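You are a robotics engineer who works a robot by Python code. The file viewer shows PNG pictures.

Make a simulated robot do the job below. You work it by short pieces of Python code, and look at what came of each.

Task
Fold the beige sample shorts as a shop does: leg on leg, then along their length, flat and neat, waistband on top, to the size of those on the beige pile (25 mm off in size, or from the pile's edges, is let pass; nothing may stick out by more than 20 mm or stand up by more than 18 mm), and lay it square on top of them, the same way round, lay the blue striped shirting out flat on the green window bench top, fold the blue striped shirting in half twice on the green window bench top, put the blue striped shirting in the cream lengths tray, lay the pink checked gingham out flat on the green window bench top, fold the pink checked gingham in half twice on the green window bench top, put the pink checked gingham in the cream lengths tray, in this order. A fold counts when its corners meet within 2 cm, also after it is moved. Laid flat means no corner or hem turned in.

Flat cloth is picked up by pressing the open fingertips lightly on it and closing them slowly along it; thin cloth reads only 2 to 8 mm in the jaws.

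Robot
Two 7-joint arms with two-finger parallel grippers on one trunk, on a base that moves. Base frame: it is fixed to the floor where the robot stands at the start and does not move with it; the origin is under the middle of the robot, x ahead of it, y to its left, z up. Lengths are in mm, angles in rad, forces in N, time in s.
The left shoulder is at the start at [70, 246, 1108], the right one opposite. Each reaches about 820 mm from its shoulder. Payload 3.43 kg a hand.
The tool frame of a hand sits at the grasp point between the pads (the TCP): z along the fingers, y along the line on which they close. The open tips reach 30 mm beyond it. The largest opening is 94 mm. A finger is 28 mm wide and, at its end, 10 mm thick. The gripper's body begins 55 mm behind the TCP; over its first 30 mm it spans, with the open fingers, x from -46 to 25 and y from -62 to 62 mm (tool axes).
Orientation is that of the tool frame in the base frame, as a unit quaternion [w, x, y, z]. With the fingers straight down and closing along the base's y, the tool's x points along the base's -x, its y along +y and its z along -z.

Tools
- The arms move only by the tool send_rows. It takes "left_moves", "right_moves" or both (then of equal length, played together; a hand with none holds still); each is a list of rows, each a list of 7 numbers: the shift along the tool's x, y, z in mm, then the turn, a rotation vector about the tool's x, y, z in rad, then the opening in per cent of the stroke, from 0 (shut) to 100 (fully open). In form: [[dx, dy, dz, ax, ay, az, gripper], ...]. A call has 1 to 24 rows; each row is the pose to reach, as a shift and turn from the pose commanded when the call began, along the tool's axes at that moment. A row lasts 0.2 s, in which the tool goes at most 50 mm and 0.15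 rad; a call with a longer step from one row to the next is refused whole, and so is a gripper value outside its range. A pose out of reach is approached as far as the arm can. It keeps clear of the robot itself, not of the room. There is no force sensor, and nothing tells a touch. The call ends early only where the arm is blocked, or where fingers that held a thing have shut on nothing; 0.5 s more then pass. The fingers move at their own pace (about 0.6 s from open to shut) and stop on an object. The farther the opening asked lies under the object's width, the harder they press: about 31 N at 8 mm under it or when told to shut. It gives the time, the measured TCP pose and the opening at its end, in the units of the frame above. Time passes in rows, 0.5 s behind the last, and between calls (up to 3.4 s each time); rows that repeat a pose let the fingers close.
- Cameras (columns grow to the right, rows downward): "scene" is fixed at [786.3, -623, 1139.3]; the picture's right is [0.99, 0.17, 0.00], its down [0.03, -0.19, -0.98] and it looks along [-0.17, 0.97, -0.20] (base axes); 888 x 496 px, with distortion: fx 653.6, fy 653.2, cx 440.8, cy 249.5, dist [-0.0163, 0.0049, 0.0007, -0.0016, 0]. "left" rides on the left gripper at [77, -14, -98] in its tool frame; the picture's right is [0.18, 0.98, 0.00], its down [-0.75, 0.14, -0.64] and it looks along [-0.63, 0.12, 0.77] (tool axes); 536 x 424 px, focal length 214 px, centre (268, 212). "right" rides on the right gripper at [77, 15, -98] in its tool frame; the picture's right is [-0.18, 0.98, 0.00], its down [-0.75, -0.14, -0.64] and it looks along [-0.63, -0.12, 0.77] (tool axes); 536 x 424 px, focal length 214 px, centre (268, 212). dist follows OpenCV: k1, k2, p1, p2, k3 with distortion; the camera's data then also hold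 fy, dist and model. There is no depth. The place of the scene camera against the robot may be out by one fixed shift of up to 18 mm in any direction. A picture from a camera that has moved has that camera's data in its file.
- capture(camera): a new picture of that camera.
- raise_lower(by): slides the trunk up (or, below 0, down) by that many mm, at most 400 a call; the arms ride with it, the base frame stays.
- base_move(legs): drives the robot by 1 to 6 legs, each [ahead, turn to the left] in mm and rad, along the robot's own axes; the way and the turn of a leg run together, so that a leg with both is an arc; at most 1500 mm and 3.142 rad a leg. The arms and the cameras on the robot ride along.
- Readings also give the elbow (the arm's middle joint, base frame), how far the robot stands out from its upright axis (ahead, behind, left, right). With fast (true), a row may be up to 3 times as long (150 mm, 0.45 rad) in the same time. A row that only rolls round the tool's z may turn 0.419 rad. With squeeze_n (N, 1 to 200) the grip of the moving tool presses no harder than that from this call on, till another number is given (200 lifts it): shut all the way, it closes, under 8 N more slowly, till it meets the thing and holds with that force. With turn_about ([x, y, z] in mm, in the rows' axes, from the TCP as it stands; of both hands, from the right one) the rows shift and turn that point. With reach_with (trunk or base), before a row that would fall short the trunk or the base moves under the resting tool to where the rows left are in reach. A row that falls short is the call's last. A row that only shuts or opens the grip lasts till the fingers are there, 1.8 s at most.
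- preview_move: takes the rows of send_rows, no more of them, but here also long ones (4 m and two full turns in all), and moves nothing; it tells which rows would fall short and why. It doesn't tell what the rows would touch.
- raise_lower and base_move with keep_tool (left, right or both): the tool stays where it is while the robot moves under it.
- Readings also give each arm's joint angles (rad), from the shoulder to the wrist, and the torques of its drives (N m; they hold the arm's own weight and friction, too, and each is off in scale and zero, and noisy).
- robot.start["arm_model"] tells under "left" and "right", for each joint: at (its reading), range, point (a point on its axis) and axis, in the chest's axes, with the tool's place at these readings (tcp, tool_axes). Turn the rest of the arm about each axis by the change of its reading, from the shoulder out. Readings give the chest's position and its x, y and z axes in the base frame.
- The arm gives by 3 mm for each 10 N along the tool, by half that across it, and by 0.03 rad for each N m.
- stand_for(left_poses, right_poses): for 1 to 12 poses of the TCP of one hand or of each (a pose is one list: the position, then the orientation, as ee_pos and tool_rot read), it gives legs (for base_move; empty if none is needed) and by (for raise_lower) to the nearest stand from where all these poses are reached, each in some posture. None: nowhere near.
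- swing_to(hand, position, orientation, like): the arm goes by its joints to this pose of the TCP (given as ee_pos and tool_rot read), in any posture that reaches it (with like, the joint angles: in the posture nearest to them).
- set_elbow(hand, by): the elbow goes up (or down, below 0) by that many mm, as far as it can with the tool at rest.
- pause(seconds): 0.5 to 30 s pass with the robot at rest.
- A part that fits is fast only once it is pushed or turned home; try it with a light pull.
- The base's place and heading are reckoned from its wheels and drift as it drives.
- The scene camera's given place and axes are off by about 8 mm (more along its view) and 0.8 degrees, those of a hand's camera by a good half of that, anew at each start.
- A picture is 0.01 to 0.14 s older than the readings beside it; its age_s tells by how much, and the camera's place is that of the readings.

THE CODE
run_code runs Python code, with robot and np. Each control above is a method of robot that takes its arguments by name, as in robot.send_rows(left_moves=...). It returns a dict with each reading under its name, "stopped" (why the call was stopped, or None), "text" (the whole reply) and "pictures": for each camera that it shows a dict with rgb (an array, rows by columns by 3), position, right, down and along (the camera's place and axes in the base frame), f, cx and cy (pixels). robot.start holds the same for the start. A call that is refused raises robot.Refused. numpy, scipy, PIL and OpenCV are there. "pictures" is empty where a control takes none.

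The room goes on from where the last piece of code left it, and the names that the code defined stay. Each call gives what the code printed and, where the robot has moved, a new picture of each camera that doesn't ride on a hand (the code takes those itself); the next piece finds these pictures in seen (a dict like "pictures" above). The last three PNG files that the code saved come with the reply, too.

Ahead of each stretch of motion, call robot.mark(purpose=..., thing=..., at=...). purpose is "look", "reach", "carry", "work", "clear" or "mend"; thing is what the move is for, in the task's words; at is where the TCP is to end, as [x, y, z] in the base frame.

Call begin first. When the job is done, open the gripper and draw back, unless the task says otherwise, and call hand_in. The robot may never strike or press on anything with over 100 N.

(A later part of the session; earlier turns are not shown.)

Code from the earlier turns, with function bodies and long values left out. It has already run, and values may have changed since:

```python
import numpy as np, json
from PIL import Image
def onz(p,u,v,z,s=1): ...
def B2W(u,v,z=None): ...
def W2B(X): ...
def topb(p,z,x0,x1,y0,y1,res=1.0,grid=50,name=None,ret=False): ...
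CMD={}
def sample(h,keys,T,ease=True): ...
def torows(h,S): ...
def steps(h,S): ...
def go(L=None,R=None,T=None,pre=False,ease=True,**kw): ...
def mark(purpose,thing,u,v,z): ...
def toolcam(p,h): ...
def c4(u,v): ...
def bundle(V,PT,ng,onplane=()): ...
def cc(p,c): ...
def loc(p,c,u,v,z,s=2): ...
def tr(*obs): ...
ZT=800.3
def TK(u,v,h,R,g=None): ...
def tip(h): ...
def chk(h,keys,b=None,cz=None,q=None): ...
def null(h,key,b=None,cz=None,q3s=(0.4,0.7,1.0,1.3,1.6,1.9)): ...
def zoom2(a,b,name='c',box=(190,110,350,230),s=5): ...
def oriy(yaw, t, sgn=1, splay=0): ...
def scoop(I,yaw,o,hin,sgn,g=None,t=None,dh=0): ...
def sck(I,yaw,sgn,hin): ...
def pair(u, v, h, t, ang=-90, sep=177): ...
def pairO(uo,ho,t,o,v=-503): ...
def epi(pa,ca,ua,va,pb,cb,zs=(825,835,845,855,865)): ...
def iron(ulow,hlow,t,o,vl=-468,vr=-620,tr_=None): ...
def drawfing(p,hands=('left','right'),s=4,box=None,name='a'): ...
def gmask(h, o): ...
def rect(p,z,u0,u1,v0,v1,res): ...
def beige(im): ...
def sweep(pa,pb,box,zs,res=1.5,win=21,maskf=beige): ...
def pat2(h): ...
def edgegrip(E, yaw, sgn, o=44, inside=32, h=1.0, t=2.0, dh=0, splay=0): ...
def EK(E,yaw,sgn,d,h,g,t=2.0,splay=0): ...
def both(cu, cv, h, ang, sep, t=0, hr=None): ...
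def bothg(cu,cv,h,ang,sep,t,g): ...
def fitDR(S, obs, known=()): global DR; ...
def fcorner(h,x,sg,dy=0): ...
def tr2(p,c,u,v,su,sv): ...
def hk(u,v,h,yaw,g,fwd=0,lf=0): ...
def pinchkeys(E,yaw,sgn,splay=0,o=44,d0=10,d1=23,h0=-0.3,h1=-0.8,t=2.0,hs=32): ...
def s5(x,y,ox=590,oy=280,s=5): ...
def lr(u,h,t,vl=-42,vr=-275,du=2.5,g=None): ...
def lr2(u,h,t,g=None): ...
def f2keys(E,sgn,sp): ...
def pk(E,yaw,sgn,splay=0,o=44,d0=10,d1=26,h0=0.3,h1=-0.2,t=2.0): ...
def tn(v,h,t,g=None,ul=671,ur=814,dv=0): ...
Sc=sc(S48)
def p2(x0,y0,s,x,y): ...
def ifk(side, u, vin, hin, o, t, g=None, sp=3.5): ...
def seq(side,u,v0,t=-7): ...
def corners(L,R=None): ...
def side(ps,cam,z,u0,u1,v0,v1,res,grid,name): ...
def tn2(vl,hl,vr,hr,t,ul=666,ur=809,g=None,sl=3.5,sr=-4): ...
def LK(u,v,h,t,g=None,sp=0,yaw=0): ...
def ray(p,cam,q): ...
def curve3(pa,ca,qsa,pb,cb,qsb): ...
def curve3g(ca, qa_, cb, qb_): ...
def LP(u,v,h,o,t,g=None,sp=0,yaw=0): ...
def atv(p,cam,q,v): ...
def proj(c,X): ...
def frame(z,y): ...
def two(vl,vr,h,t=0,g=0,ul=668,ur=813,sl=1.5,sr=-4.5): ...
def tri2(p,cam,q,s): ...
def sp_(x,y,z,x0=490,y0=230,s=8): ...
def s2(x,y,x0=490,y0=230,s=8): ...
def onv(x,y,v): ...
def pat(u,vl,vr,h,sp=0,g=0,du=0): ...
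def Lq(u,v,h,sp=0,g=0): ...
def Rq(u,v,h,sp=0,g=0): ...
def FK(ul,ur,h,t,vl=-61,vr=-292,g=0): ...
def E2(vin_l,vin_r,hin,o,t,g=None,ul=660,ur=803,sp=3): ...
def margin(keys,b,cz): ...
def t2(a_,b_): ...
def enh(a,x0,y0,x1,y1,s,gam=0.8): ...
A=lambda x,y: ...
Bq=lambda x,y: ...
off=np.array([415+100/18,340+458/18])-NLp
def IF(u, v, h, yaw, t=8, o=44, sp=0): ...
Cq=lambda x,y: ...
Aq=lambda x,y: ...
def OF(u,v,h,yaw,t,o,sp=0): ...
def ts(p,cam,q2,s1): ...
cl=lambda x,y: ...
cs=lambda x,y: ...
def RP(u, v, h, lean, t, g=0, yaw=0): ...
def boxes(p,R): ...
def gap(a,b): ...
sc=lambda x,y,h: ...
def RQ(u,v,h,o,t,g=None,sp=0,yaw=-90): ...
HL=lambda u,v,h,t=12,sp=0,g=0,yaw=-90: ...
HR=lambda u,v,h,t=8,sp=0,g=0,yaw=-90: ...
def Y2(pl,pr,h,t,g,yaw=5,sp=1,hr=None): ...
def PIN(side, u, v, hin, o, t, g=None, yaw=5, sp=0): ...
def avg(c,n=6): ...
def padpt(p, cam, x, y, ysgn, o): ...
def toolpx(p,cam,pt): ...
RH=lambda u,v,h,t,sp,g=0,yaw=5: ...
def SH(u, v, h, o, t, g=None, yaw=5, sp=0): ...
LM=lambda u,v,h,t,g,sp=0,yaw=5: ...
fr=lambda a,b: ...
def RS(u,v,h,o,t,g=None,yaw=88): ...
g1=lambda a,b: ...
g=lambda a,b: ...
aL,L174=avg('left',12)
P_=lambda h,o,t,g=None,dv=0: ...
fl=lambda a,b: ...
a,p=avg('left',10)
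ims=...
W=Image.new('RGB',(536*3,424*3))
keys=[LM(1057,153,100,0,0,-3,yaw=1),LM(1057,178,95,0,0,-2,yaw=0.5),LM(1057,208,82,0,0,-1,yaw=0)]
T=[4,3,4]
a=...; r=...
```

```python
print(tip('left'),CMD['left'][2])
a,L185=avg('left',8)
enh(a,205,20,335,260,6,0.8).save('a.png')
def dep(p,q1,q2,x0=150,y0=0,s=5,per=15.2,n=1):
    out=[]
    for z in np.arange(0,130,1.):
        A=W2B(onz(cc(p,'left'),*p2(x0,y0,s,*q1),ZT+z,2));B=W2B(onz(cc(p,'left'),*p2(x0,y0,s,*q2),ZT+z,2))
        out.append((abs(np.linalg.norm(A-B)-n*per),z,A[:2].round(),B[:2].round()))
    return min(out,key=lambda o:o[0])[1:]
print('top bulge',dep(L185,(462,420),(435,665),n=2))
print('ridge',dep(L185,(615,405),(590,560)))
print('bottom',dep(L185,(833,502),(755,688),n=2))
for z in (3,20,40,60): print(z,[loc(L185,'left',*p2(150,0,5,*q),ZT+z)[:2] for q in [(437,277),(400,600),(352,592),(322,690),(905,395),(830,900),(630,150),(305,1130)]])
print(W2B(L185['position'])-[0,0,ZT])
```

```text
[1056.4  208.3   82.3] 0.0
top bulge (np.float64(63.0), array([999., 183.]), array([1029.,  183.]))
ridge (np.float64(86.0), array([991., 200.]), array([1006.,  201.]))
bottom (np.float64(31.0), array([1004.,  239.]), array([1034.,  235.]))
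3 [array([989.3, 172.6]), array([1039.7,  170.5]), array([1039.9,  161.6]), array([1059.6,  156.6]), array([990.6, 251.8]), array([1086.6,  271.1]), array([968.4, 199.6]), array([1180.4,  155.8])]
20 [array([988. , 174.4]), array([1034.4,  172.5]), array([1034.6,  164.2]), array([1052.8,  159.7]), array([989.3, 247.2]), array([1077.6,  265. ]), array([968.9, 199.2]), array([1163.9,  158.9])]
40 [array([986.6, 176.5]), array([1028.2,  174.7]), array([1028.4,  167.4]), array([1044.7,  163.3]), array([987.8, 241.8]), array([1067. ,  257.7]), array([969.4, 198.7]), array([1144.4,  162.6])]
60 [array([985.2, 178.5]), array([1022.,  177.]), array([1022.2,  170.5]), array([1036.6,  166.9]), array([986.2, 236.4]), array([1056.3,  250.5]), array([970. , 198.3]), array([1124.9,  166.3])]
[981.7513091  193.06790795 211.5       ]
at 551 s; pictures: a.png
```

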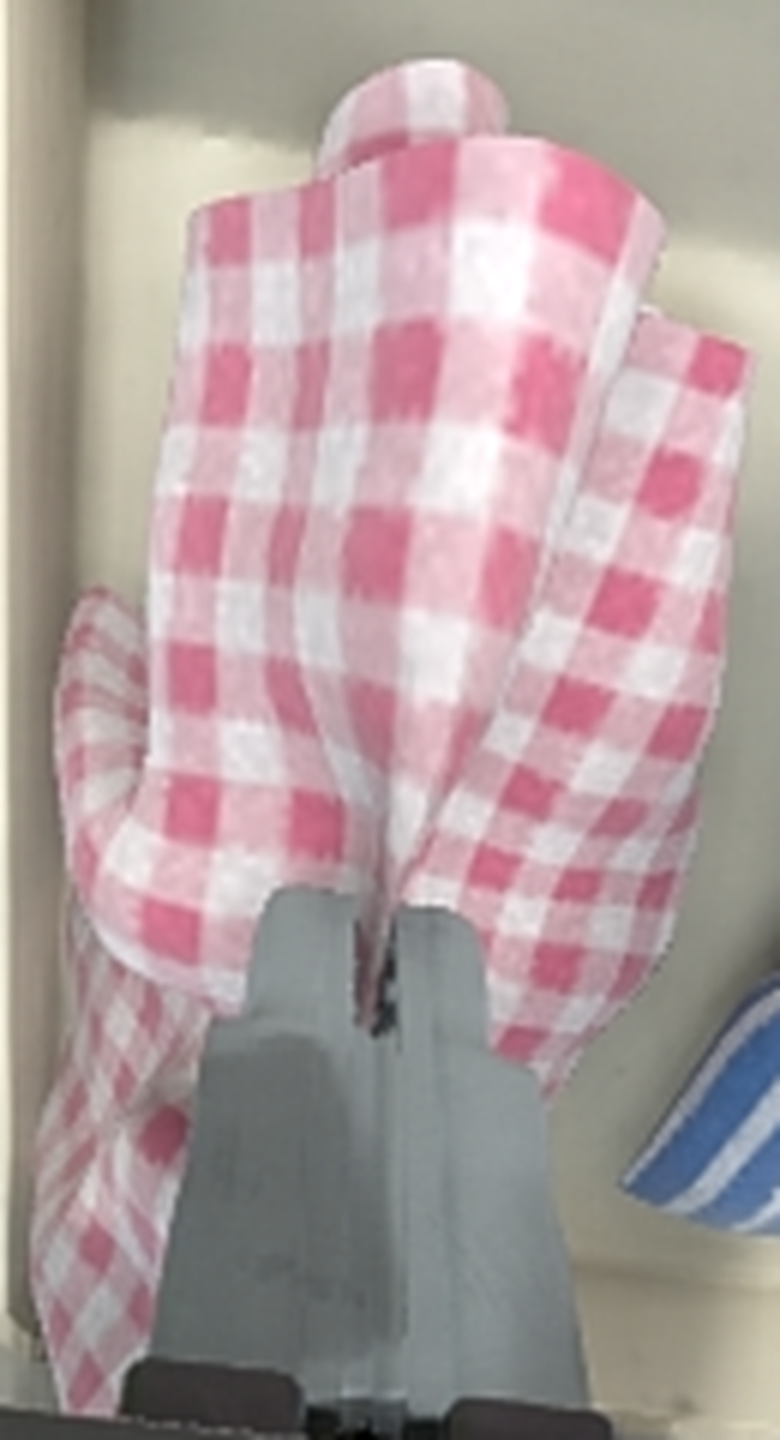

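```python
keys=[LM(1057,246,71,0,0,-3,yaw=0)]
T=[5]
r=go(keys,None,T,pre=True)
if 'short' not in r['text'] and steps('left',sample('left',keys,T))[1]<0.15:
    mark('carry','pink checked gingham',1057,246,ZT+101)
    r=go(keys,None,T)
    a,L186=avg('left',6);s,S186=avg('scene',4)
    print(tip('left'))
    enh(a,130,0,380,260,5,0.8).save('a.png');enh(s,500,170,720,330,5,0.8).save('b.png')
```

```text
rows 5 {'left': [9.817, 0.009]}
every row is in reach
rows 5 {'left': [9.817, 0.009]}
t 552.5 stopped None base [ 470.4 -193.1   -4.7] chest z 1103.9
left [1057.5  246.6  901.4] err [-1.1  0.6  0.1] rot err [-0.1 -0.1  0. ] open 3.2 q [1.47, 1.1, 1.68, 1.21, -0.95, -1.98, 0.84] elbow [ 733.  279. 1092.]
right [ 897.3 -513.2  972.9] err [-0.3  0.3  0.4] rot err [0. 0. 0.] open 40.0 q [2.45, 0.92, 0.66, 1.87, -0.48, -1.72, -0.3] elbow [ 641. -675. 1235.]
[1056.   246.6   71.1]
at 552 s; pictures: scene, a.png, b.png
```

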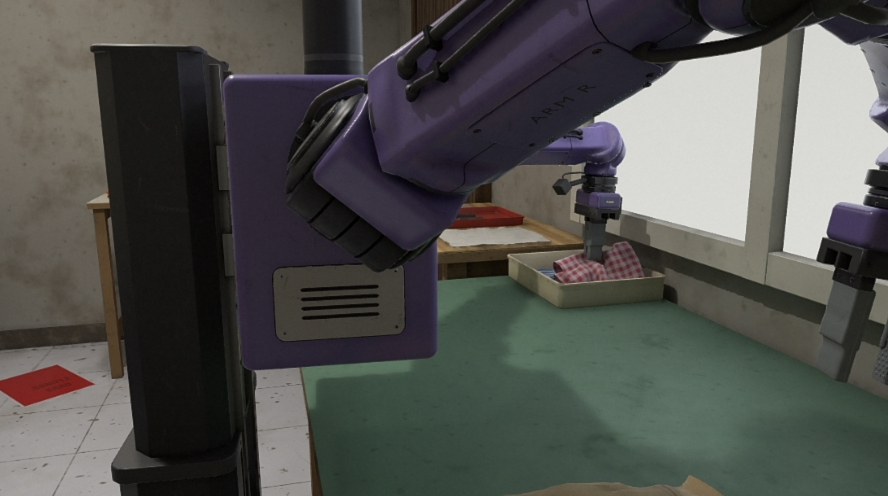

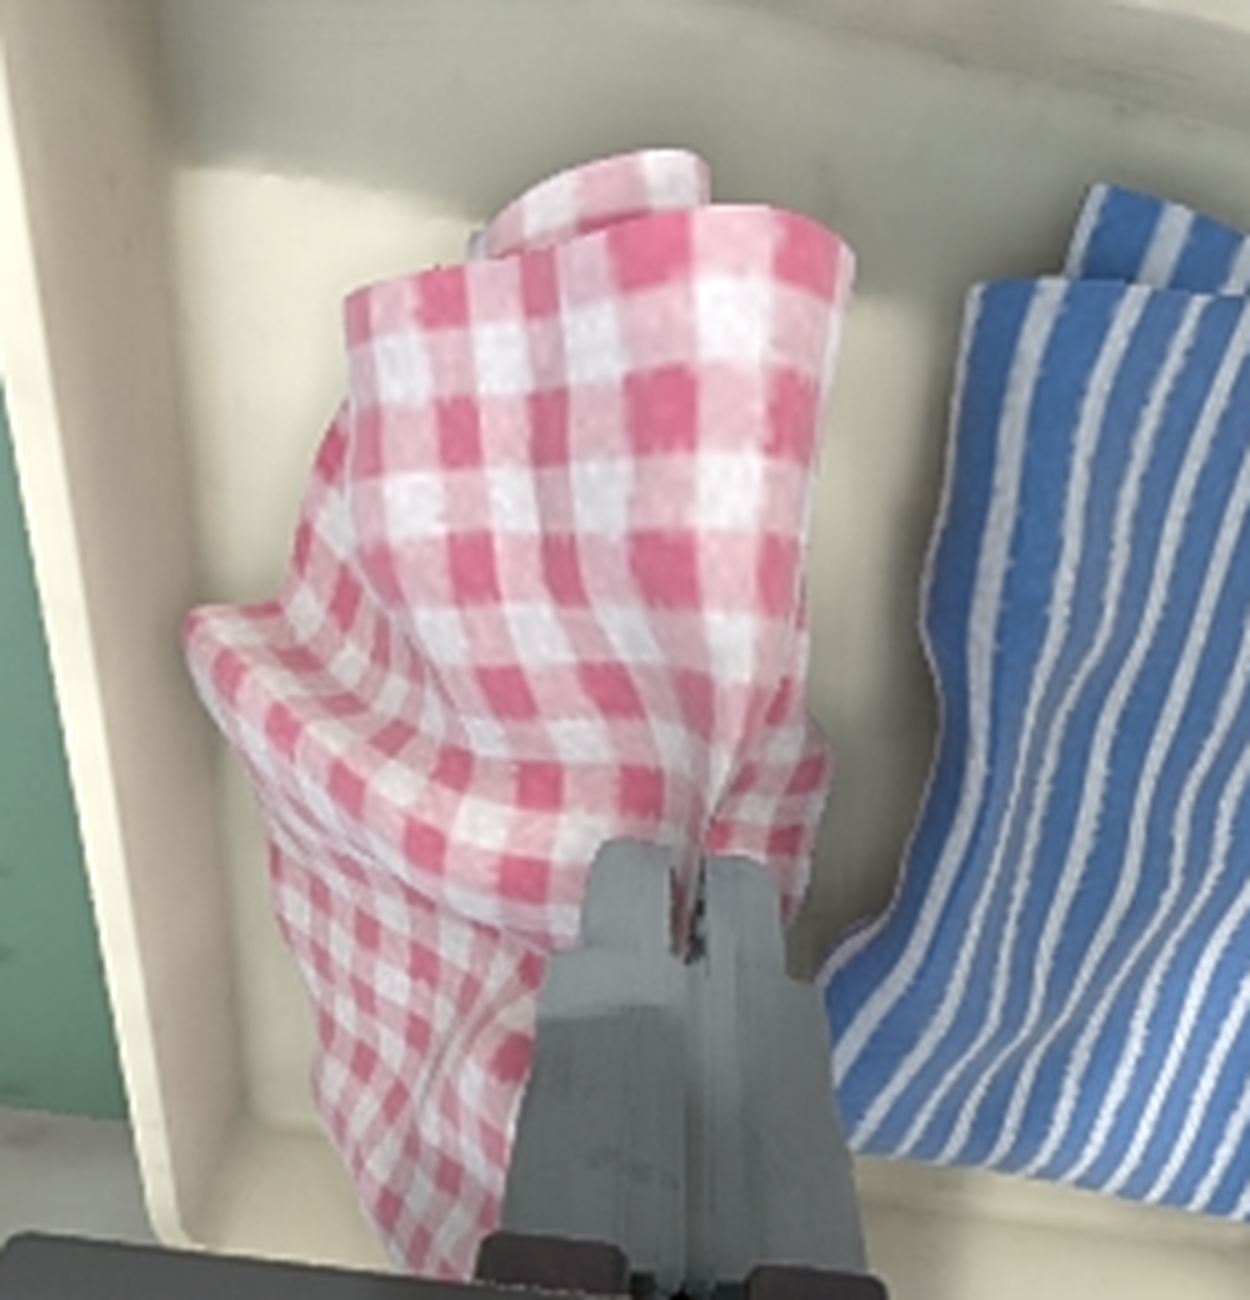

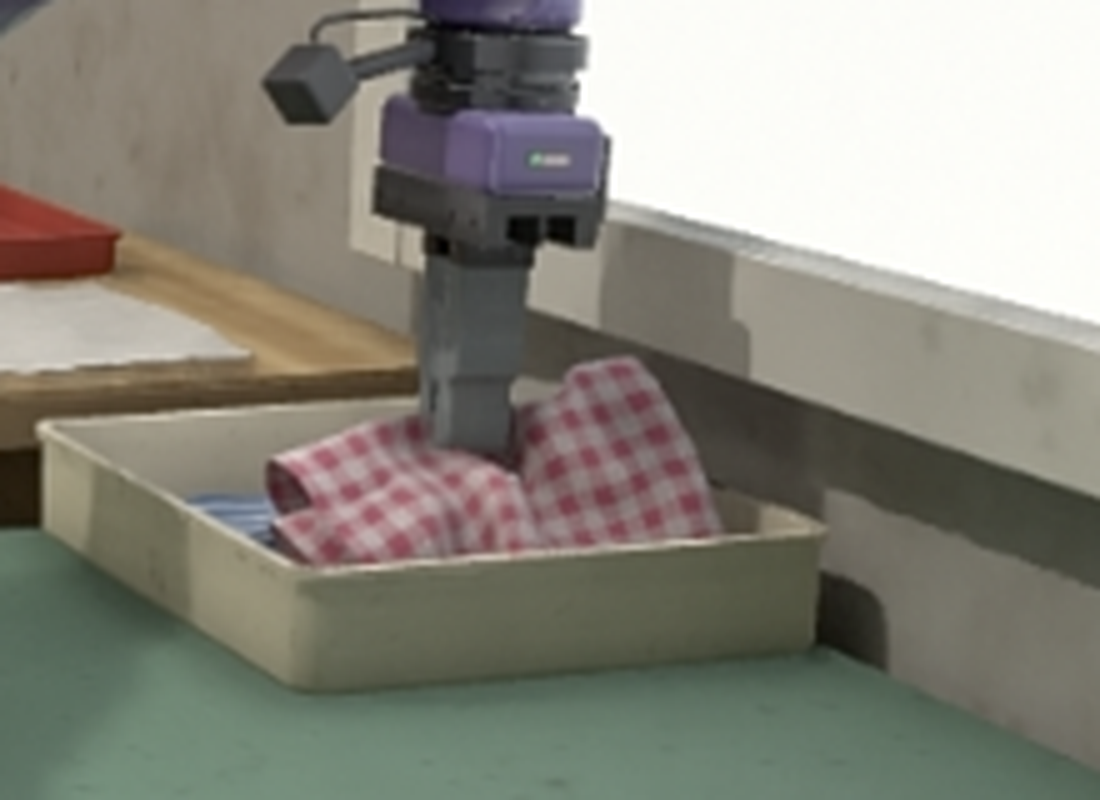

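```python
a,L186=avg('left',10)
enh(a,155,20,285,170,9,0.8).save('a.png')
enh(a,165,140,265,260,10,0.8).save('b.png')
for z in (3,10,25,40,55): print(z,[loc(L186,'left',*p2(130,0,5,*q),ZT+z)[:2].tolist() for q in [(345,400),(283,600),(185,625),(270,850),(315,1080),(345,300),(475,235),(680,150),(855,260),(828,770)]])
print(W2B(L186['position'])-[0,0,ZT])
print('top hem',dep(L186,(460,430),(503,692),130,0,5,n=2))
print('edge',dep(L186,(330,460),(303,548),130,0,5,n=1))
```

```text
3 [[1007.4, 182.9], [1040.6, 171.8], [1048.2, 154.2], [1091.1, 167.2], [1150.9, 175.0], [993.9, 183.0], [982.2, 202.1], [967.0, 230.6], [974.6, 259.0], [1053.4, 276.0]]
10 [[1006.4, 184.6], [1038.4, 173.9], [1045.8, 156.9], [1087.2, 169.5], [1145.0, 177.0], [993.4, 184.7], [982.1, 203.2], [967.4, 230.7], [974.7, 258.1], [1050.8, 274.5]]
25 [[1004.2, 188.3], [1033.8, 178.5], [1040.7, 162.8], [1078.9, 174.4], [1132.2, 181.3], [992.2, 188.4], [981.8, 205.5], [968.2, 230.9], [975.0, 256.2], [1045.3, 271.3]]
40 [[1002.1, 192.1], [1029.2, 183.0], [1035.5, 168.6], [1070.5, 179.2], [1119.5, 185.6], [991.1, 192.1], [981.5, 207.8], [969.0, 231.1], [975.3, 254.3], [1039.7, 268.2]]
55 [[999.9, 195.8], [1024.6, 187.5], [1030.3, 174.5], [1062.2, 184.1], [1106.7, 189.9], [989.9, 195.8], [981.2, 210.1], [969.9, 231.3], [975.5, 252.4], [1034.1, 265.0]]
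[985.6947892  231.70013497 202.9       ]
top hem (np.float64(62.0), array([999., 211.]), array([1029.,  218.]))
edge (np.float64(6.0), array([1016.,  181.]), array([1030.,  176.]))
at 552 s; pictures: a.png, b.png
```

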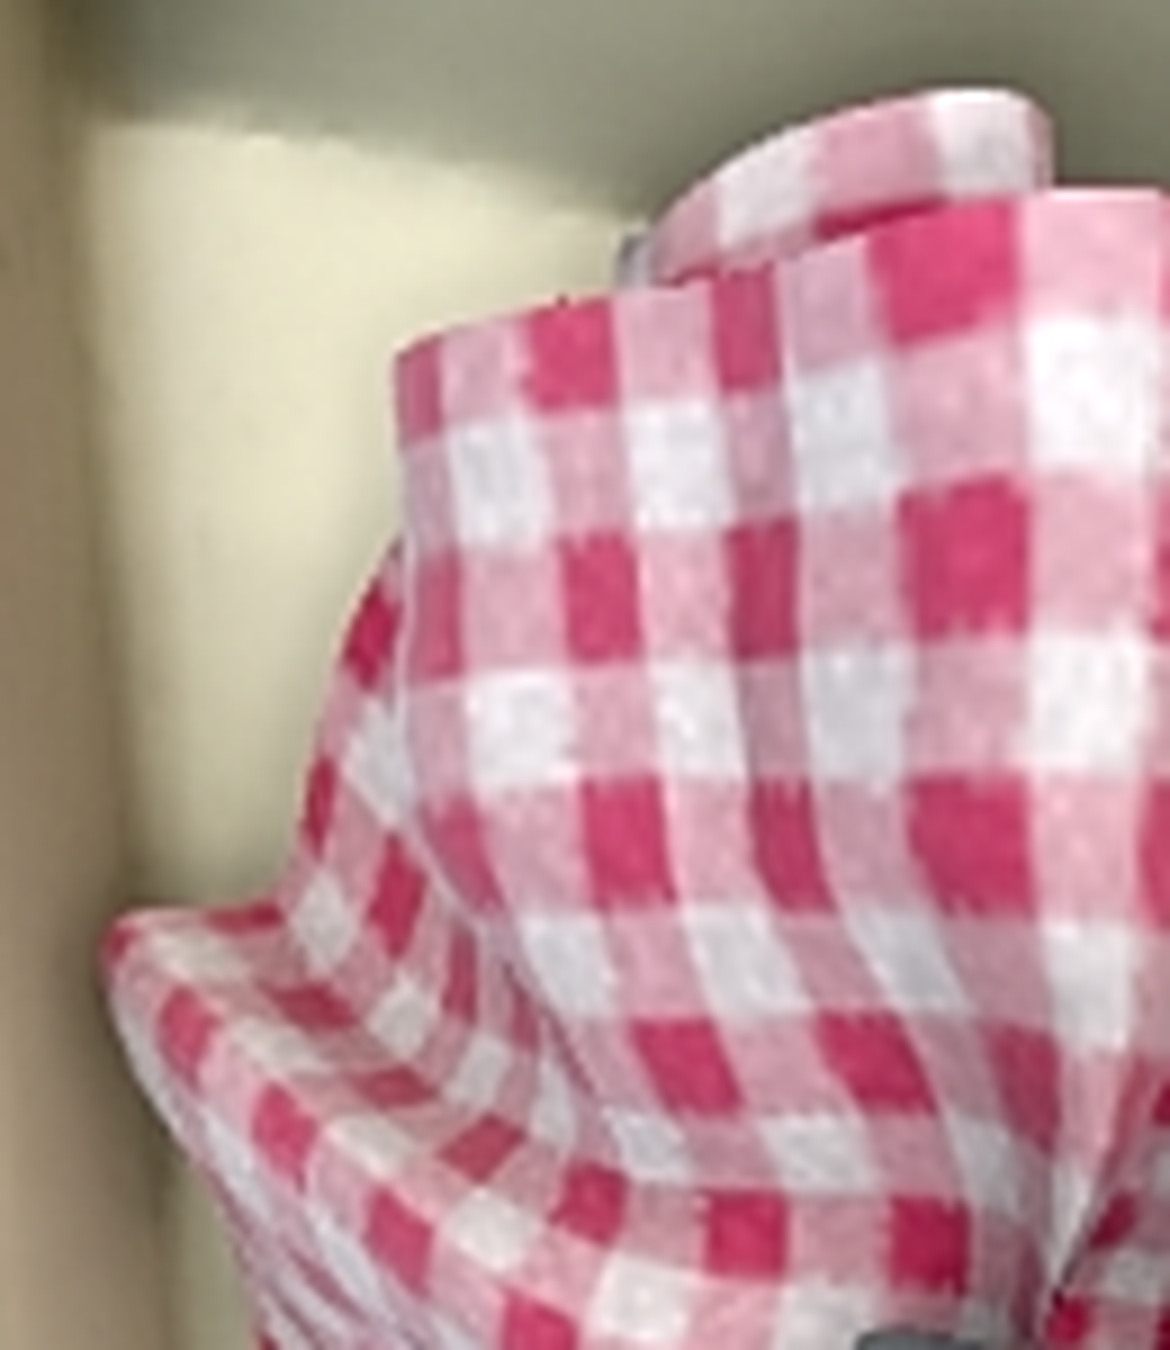

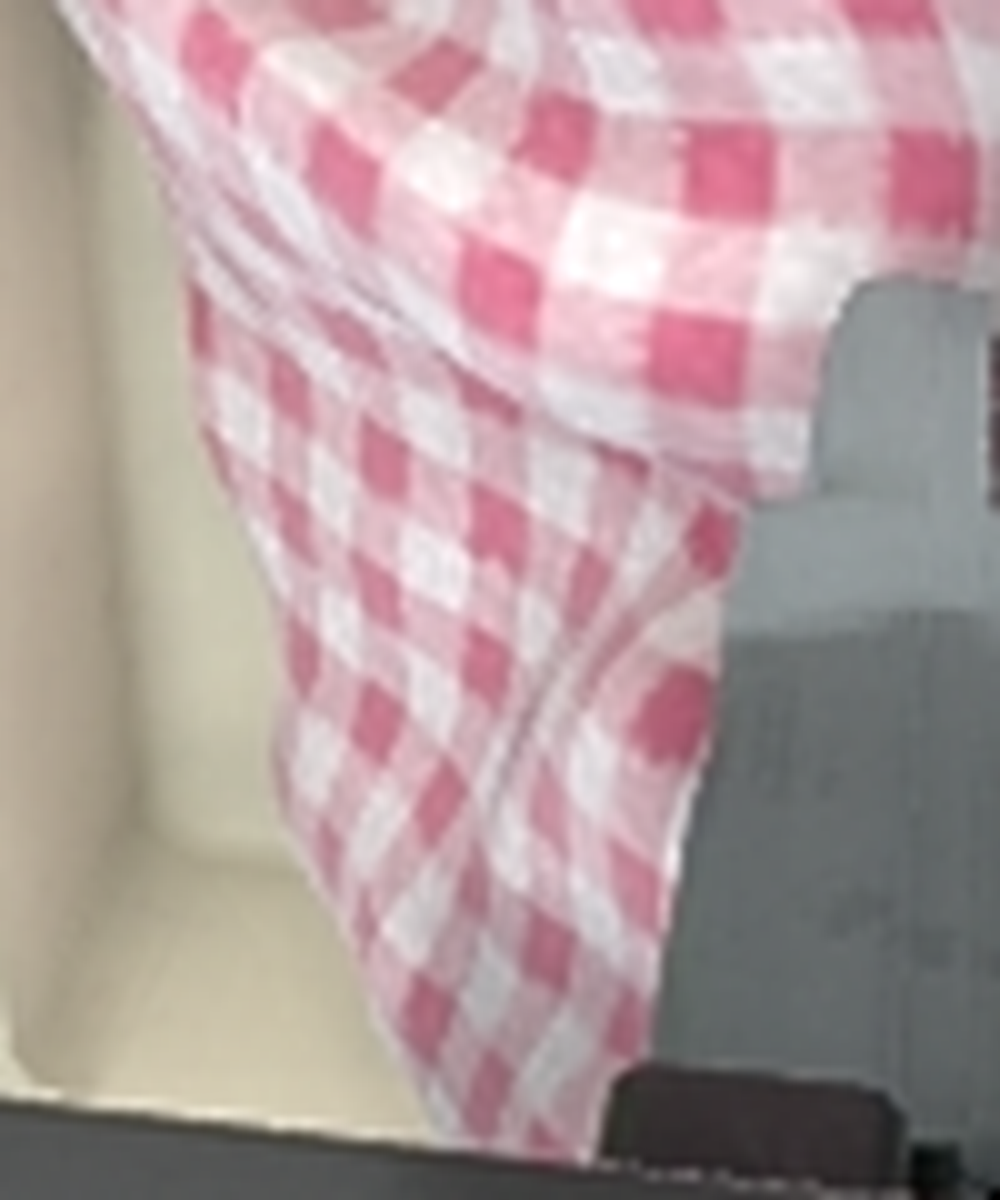

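```python
keys=[LM(1057,268,42,-15,0,-3,yaw=-2)]
T=[6]
r=go(keys,None,T,pre=True)
if 'short' not in r['text'] and steps('left',sample('left',keys,T))[1]<0.15:
    mark('carry','pink checked gingham',1057,275,ZT+71)
    r=go(keys,None,T)
    a,L187=avg('left',8);s,S187=avg('scene',4)
    print(tip('left'))
    enh(a,130,0,380,260,5,0.8).save('a.png');enh(s,500,170,720,330,5,0.8).save('b.png')
```

```text
rows 6 {'left': [8.719, 0.055]}
every row is in reach
rows 6 {'left': [8.719, 0.055]}
t 554.2 stopped None base [ 470.4 -193.1   -4.7] chest z 1103.9
left [1057.5  275.9  871.6] err [-1.3  0.2  0.4] rot err [ 0.2 -0.2  0.2] open 3.2 q [1.38, 1.08, 1.72, 0.94, -0.76, -1.93, 0.52] elbow [ 737.  273. 1078.]
right [ 897.3 -513.2  973. ] err [-0.4  0.3  0.5] rot err [0. 0. 0.] open 40.0 q [2.45, 0.92, 0.66, 1.87, -0.48, -1.72, -0.3] elbow [ 641. -675. 1235.]
[1055.8  268.3   42.3]
at 554 s; pictures: scene, a.png, b.png
```

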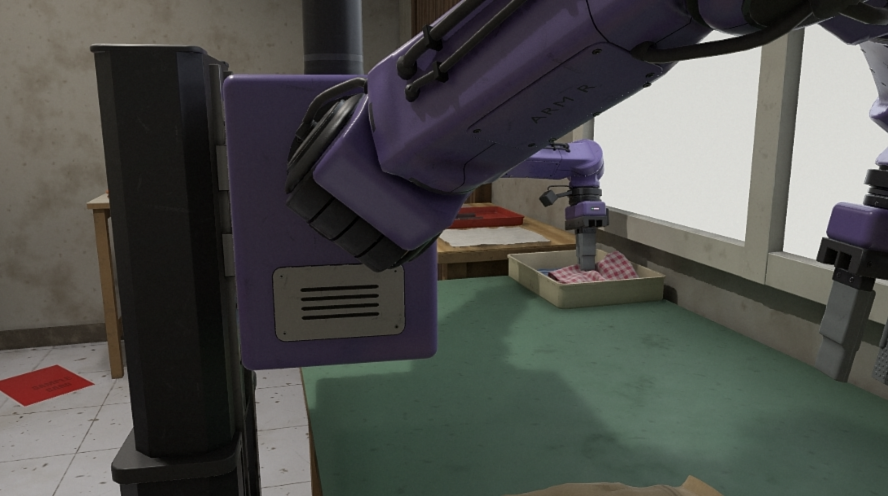

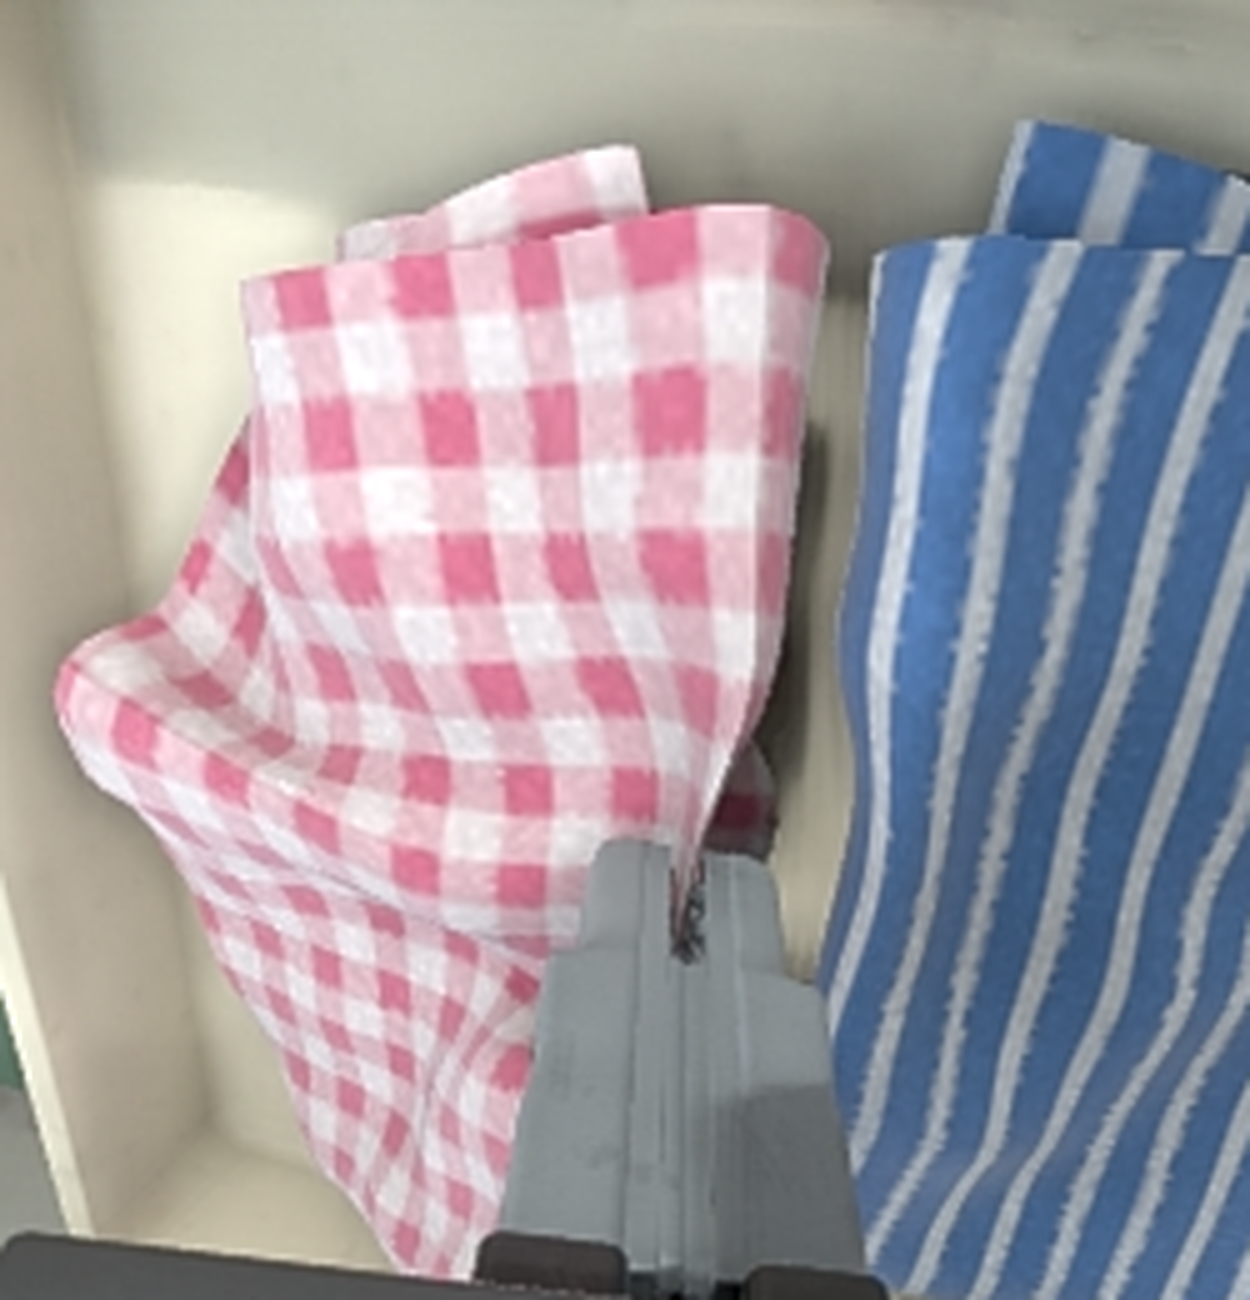

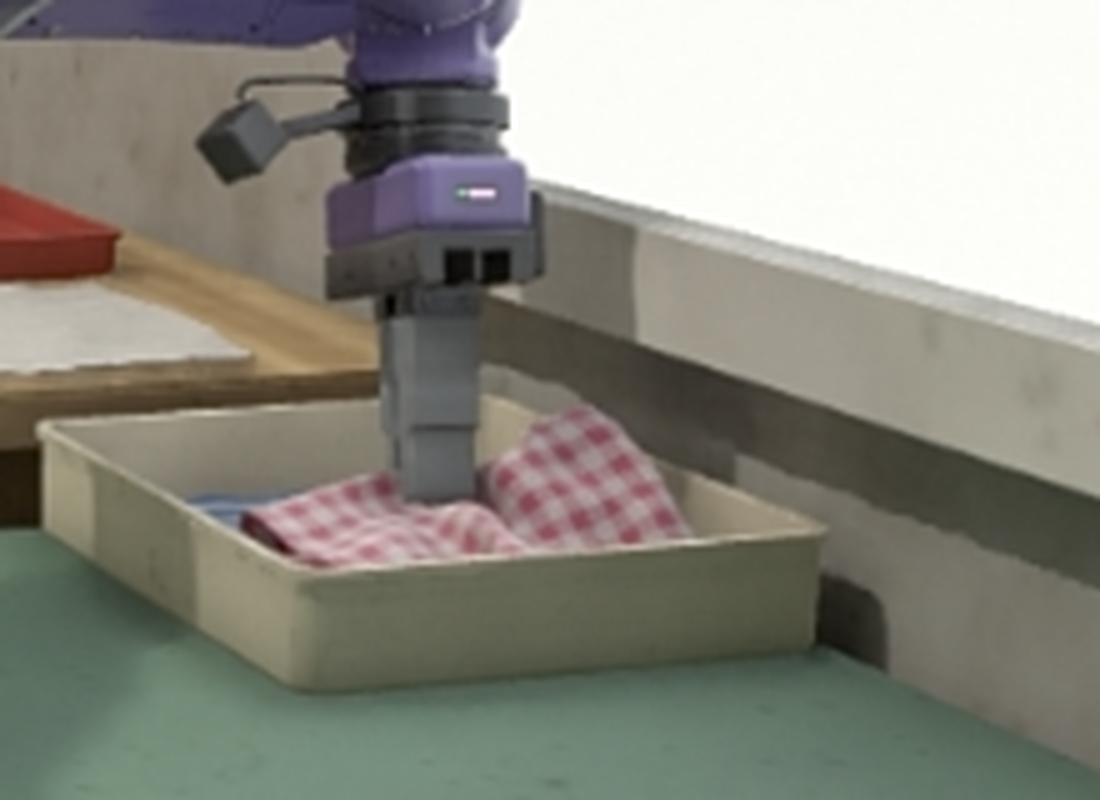

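```python
def sray(x,y,vs):
    o,d=ray(Sc,x-off[0],y-off[1]);o=W2B(o);d=W2B(o*0+B2W(*o)+d)-o if False else None
def sline(x,y,vs):
    o,d=ray(Sc,x-off[0],y-off[1]);A=W2B(o);Bp=W2B(o+1000*d);D=Bp-A
    return [(A+D*(v-A[1])/D[1]-[0,0,ZT]).round().tolist() for v in vs]
print('far ridge',sline(500+585/5,170+405/5,(180,210,240,270,300)))
print('far edge at rim',sline(500+690/5,170+540/5,(170,190,210)))
print('hem ridge',sline(500+243/5,170+515/5,(260,280,300)))
print('tip',sline(500+440/5,170+502/5,(258,)))
for z in (3,10,25,40): print(z,[loc(L187,'left',*p2(130,0,5,*q),ZT+z)[:2].tolist() for q in [(245,420),(160,610),(60,690),(135,810),(280,1050),(243,280),(340,230),(635,147),(828,250),(772,800),(878,255),(840,620)]])
print(W2B(L187['position'])-[0,0,ZT])
print('top hem',dep(L187,(330,430),(355,570),130,0,5,n=1))
enh(a,135,15,275,165,9,0.8).save('a.png')
enh(a,150,140,260,260,10,0.8).save('b.png')
s,_=avg('scene',10);enh(s,535,235,670,300,12,0.8).save('c.png')
```

```text
far ridge [[1071.0, 180.0, 102.0], [1088.0, 210.0, 95.0], [1105.0, 240.0, 88.0], [1122.0, 270.0, 81.0], [1139.0, 300.0, 74.0]]
far edge at rim [[1112.0, 170.0, 49.0], [1124.0, 190.0, 43.0], [1136.0, 210.0, 38.0]]
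hem ridge [[968.0, 260.0, 48.0], [977.0, 280.0, 42.0], [986.0, 300.0, 37.0]]
tip [[1052.0, 258.0, 48.0]]
3 [[1008.9, 179.6], [1041.7, 159.8], [1061.5, 135.6], [1082.9, 147.9], [1134.0, 175.7], [990.6, 181.1], [982.4, 197.0], [967.8, 238.8], [974.5, 265.9], [1048.7, 273.6], [974.1, 272.5], [1018.2, 278.1]]
10 [[1007.7, 184.2], [1039.2, 165.1], [1058.2, 142.0], [1078.7, 153.7], [1127.7, 180.4], [990.1, 185.6], [982.3, 200.8], [968.3, 241.0], [974.7, 267.0], [1045.8, 274.3], [974.3, 273.3], [1016.7, 278.7]]
25 [[1005.1, 193.9], [1033.8, 176.6], [1051.0, 155.5], [1069.7, 166.2], [1114.3, 190.5], [989.1, 195.2], [982.0, 209.1], [969.3, 245.6], [975.1, 269.3], [1039.8, 275.9], [974.7, 275.0], [1013.2, 279.9]]
40 [[1002.5, 203.7], [1028.3, 188.1], [1043.8, 169.1], [1060.7, 178.7], [1100.9, 200.6], [988.1, 204.9], [981.7, 217.3], [970.2, 250.2], [975.5, 271.6], [1033.8, 277.6], [975.1, 276.7], [1009.8, 281.1]]
[986.32988206 289.63248049 173.4       ]
top hem (np.float64(45.0), array([1001.,  218.]), array([1016.,  221.]))
at 554 s; pictures: a.png, b.png, c.png
```

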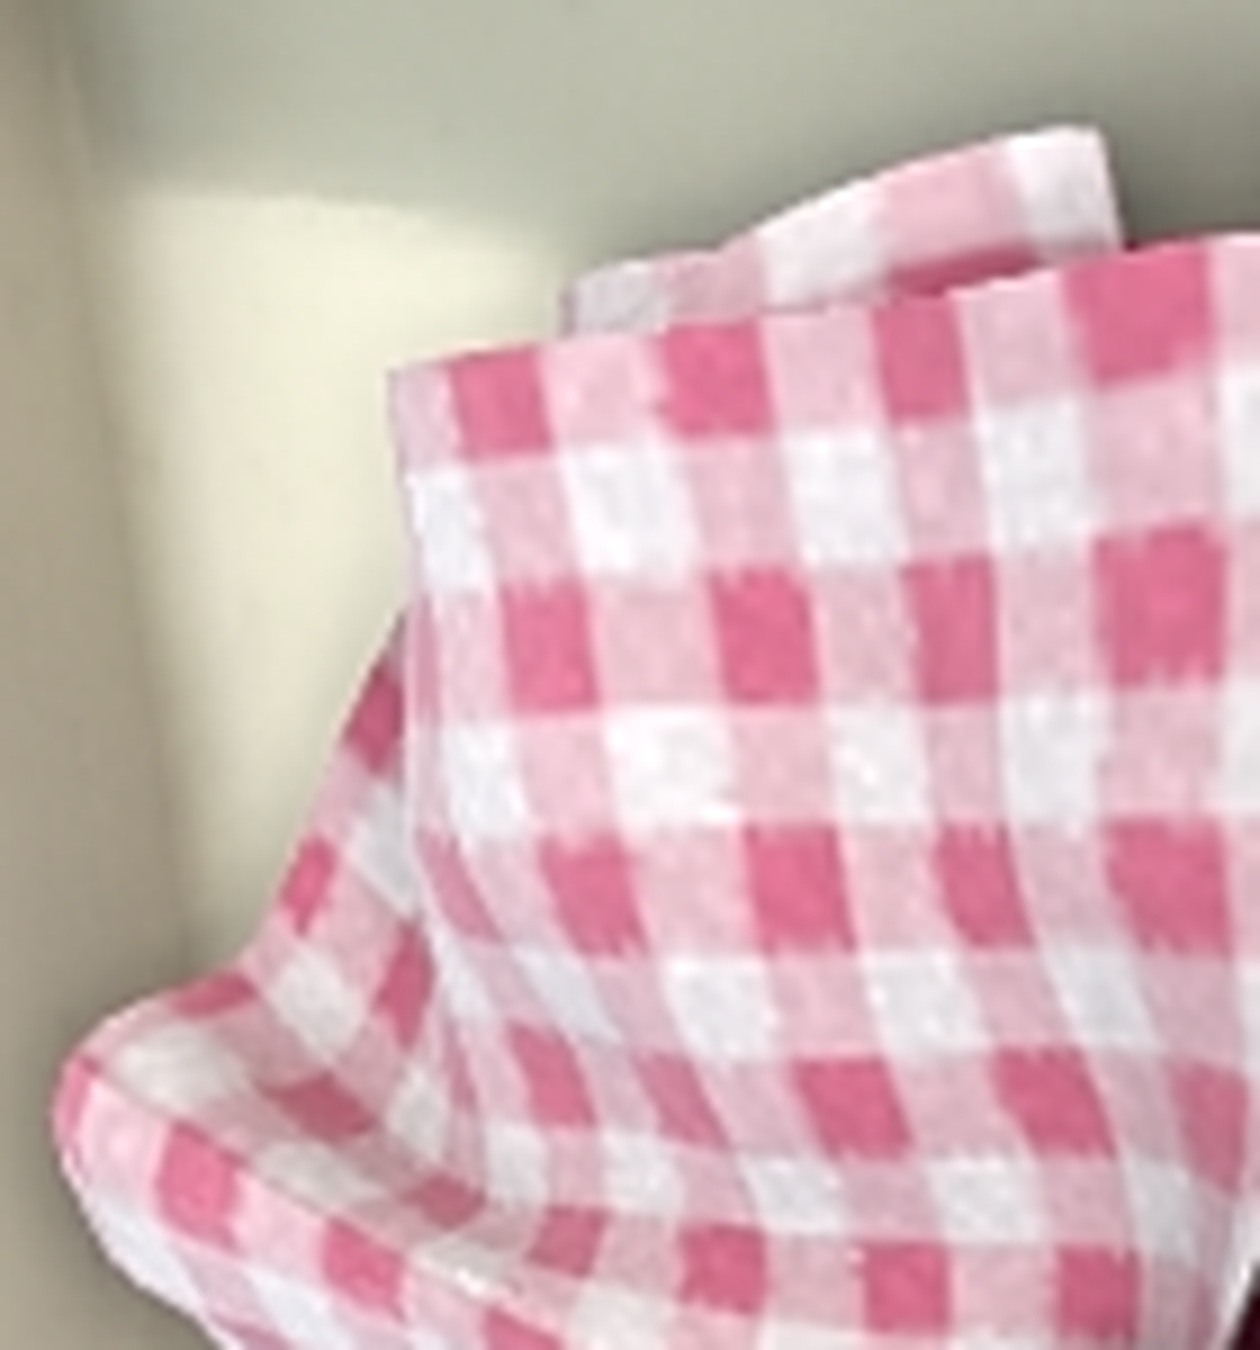

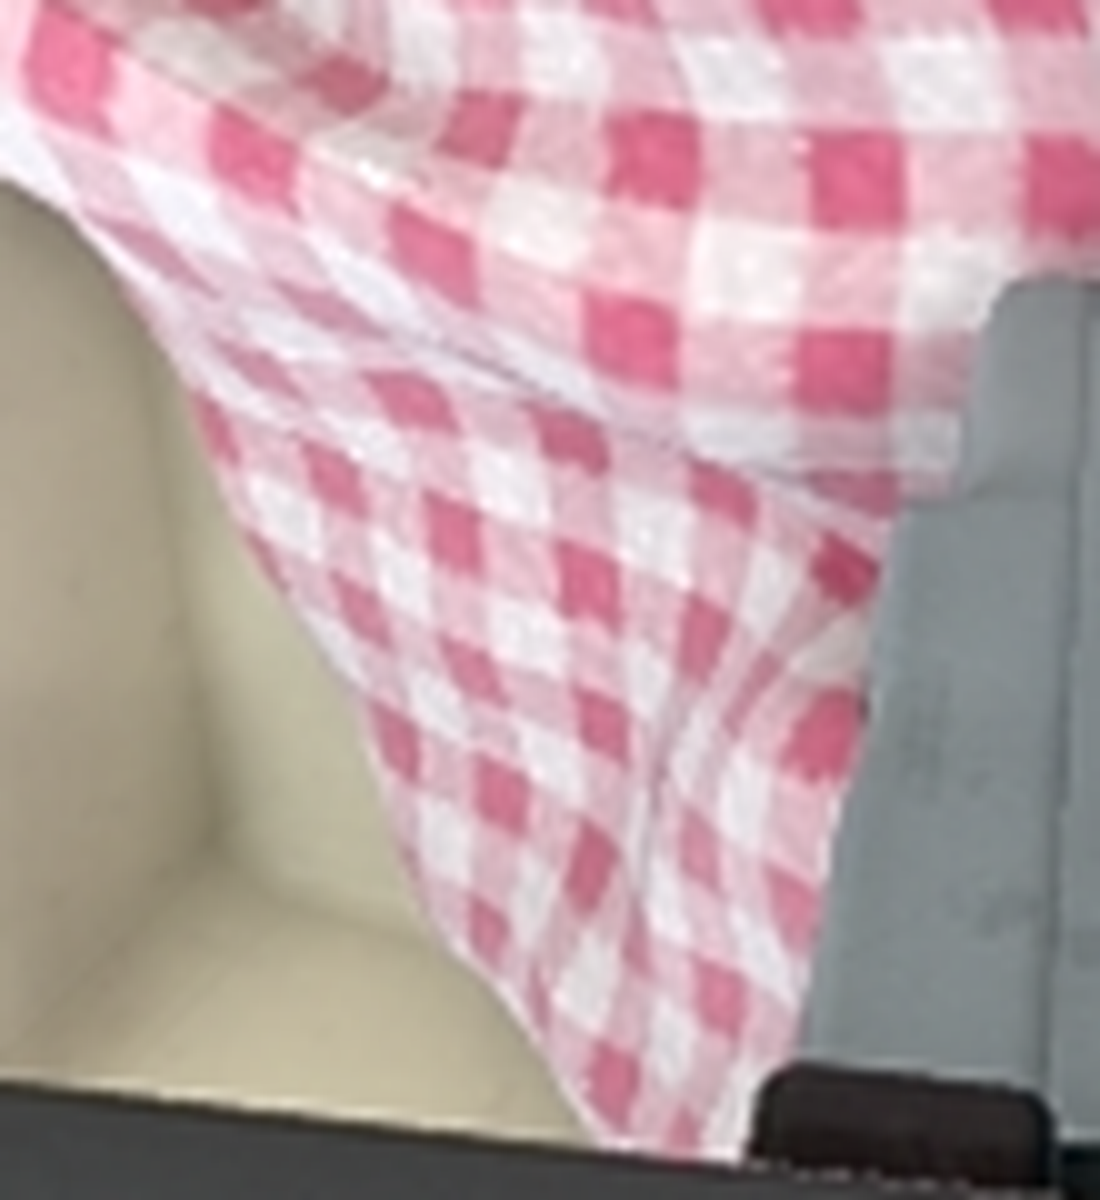

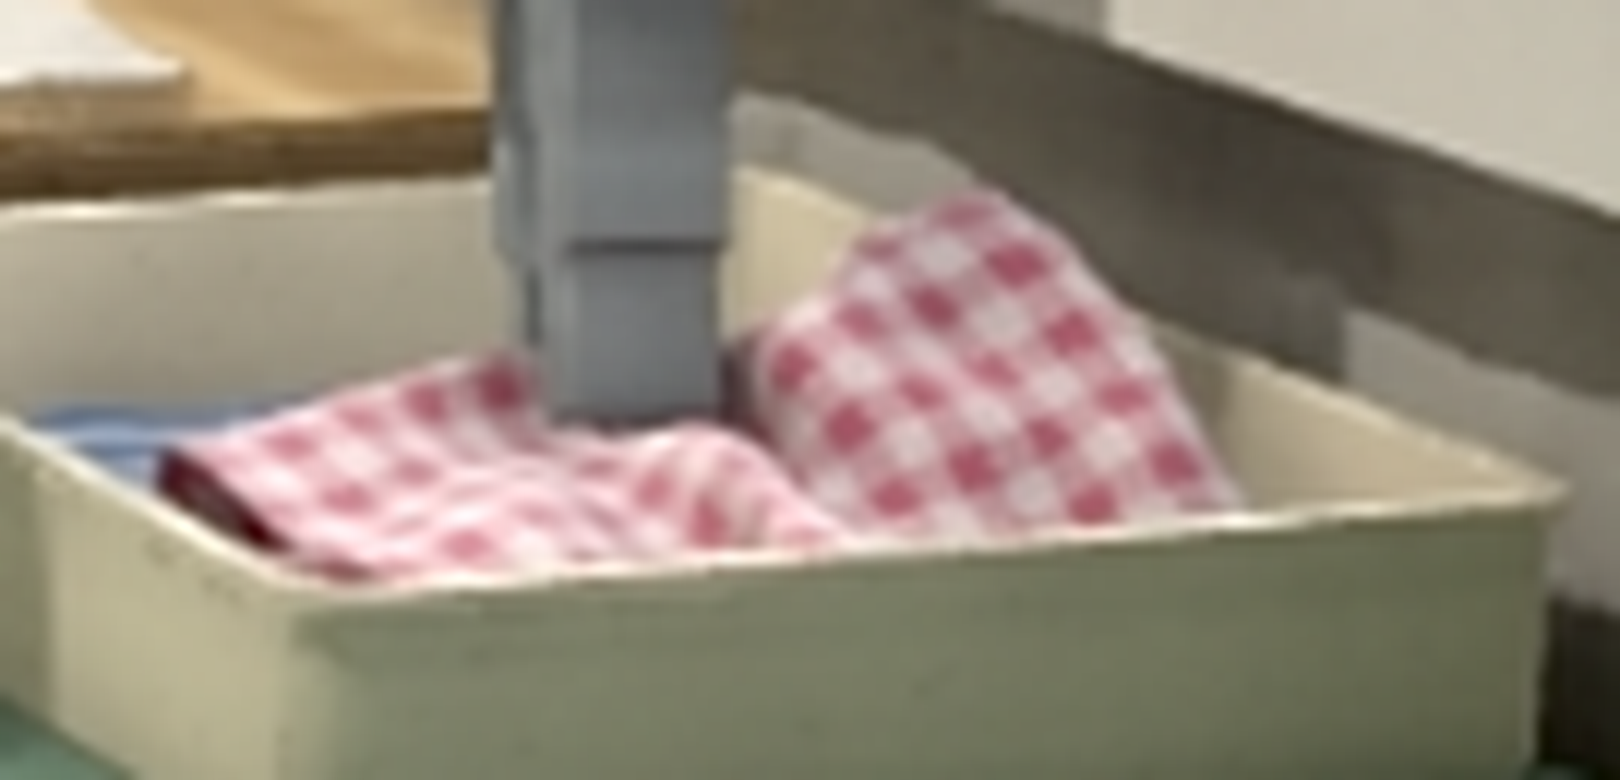

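```python
keys=[LM(1057,292,49,-12,0,-1,yaw=-1),LM(1057,318,47,-9,0,1,yaw=0)]
T=[4,4]
r=go(keys,None,T,pre=True)
if 'short' not in r['text'] and steps('left',sample('left',keys,T))[1]<0.15:
    mark('carry','pink checked gingham',1057,322,ZT+77)
    r=go(keys,None,T)
    a,L188=avg('left',8);s,S188=avg('scene',4)
    print(tip('left'))
    enh(a,110,0,360,260,5,0.8).save('a.png');enh(s,500,170,720,330,5,0.8).save('b.png')
```

```text
rows 8 {'left': [7.307, 0.02]}
every row is in reach
rows 8 {'left': [7.307, 0.02]}
t 556.3 stopped None base [ 470.4 -193.1   -4.7] chest z 1103.4
left [1055.6  323.4  876.9] err [-0.9  0.7 -0. ] rot err [-0.1  0.  -0.1] open 3.2 q [1.37, 1.13, 1.76, 0.94, -0.9, -1.86, 0.46] elbow [ 724.  284. 1080.]
right [ 897.3 -513.2  973. ] err [-0.4  0.3  0.5] rot err [0. 0. 0.] open 40.0 q [2.45, 0.92, 0.66, 1.86, -0.48, -1.72, -0.3] elbow [ 641. -675. 1235.]
[1056.1  318.6   47. ]
at 559 s; pictures: scene, a.png, b.png
```

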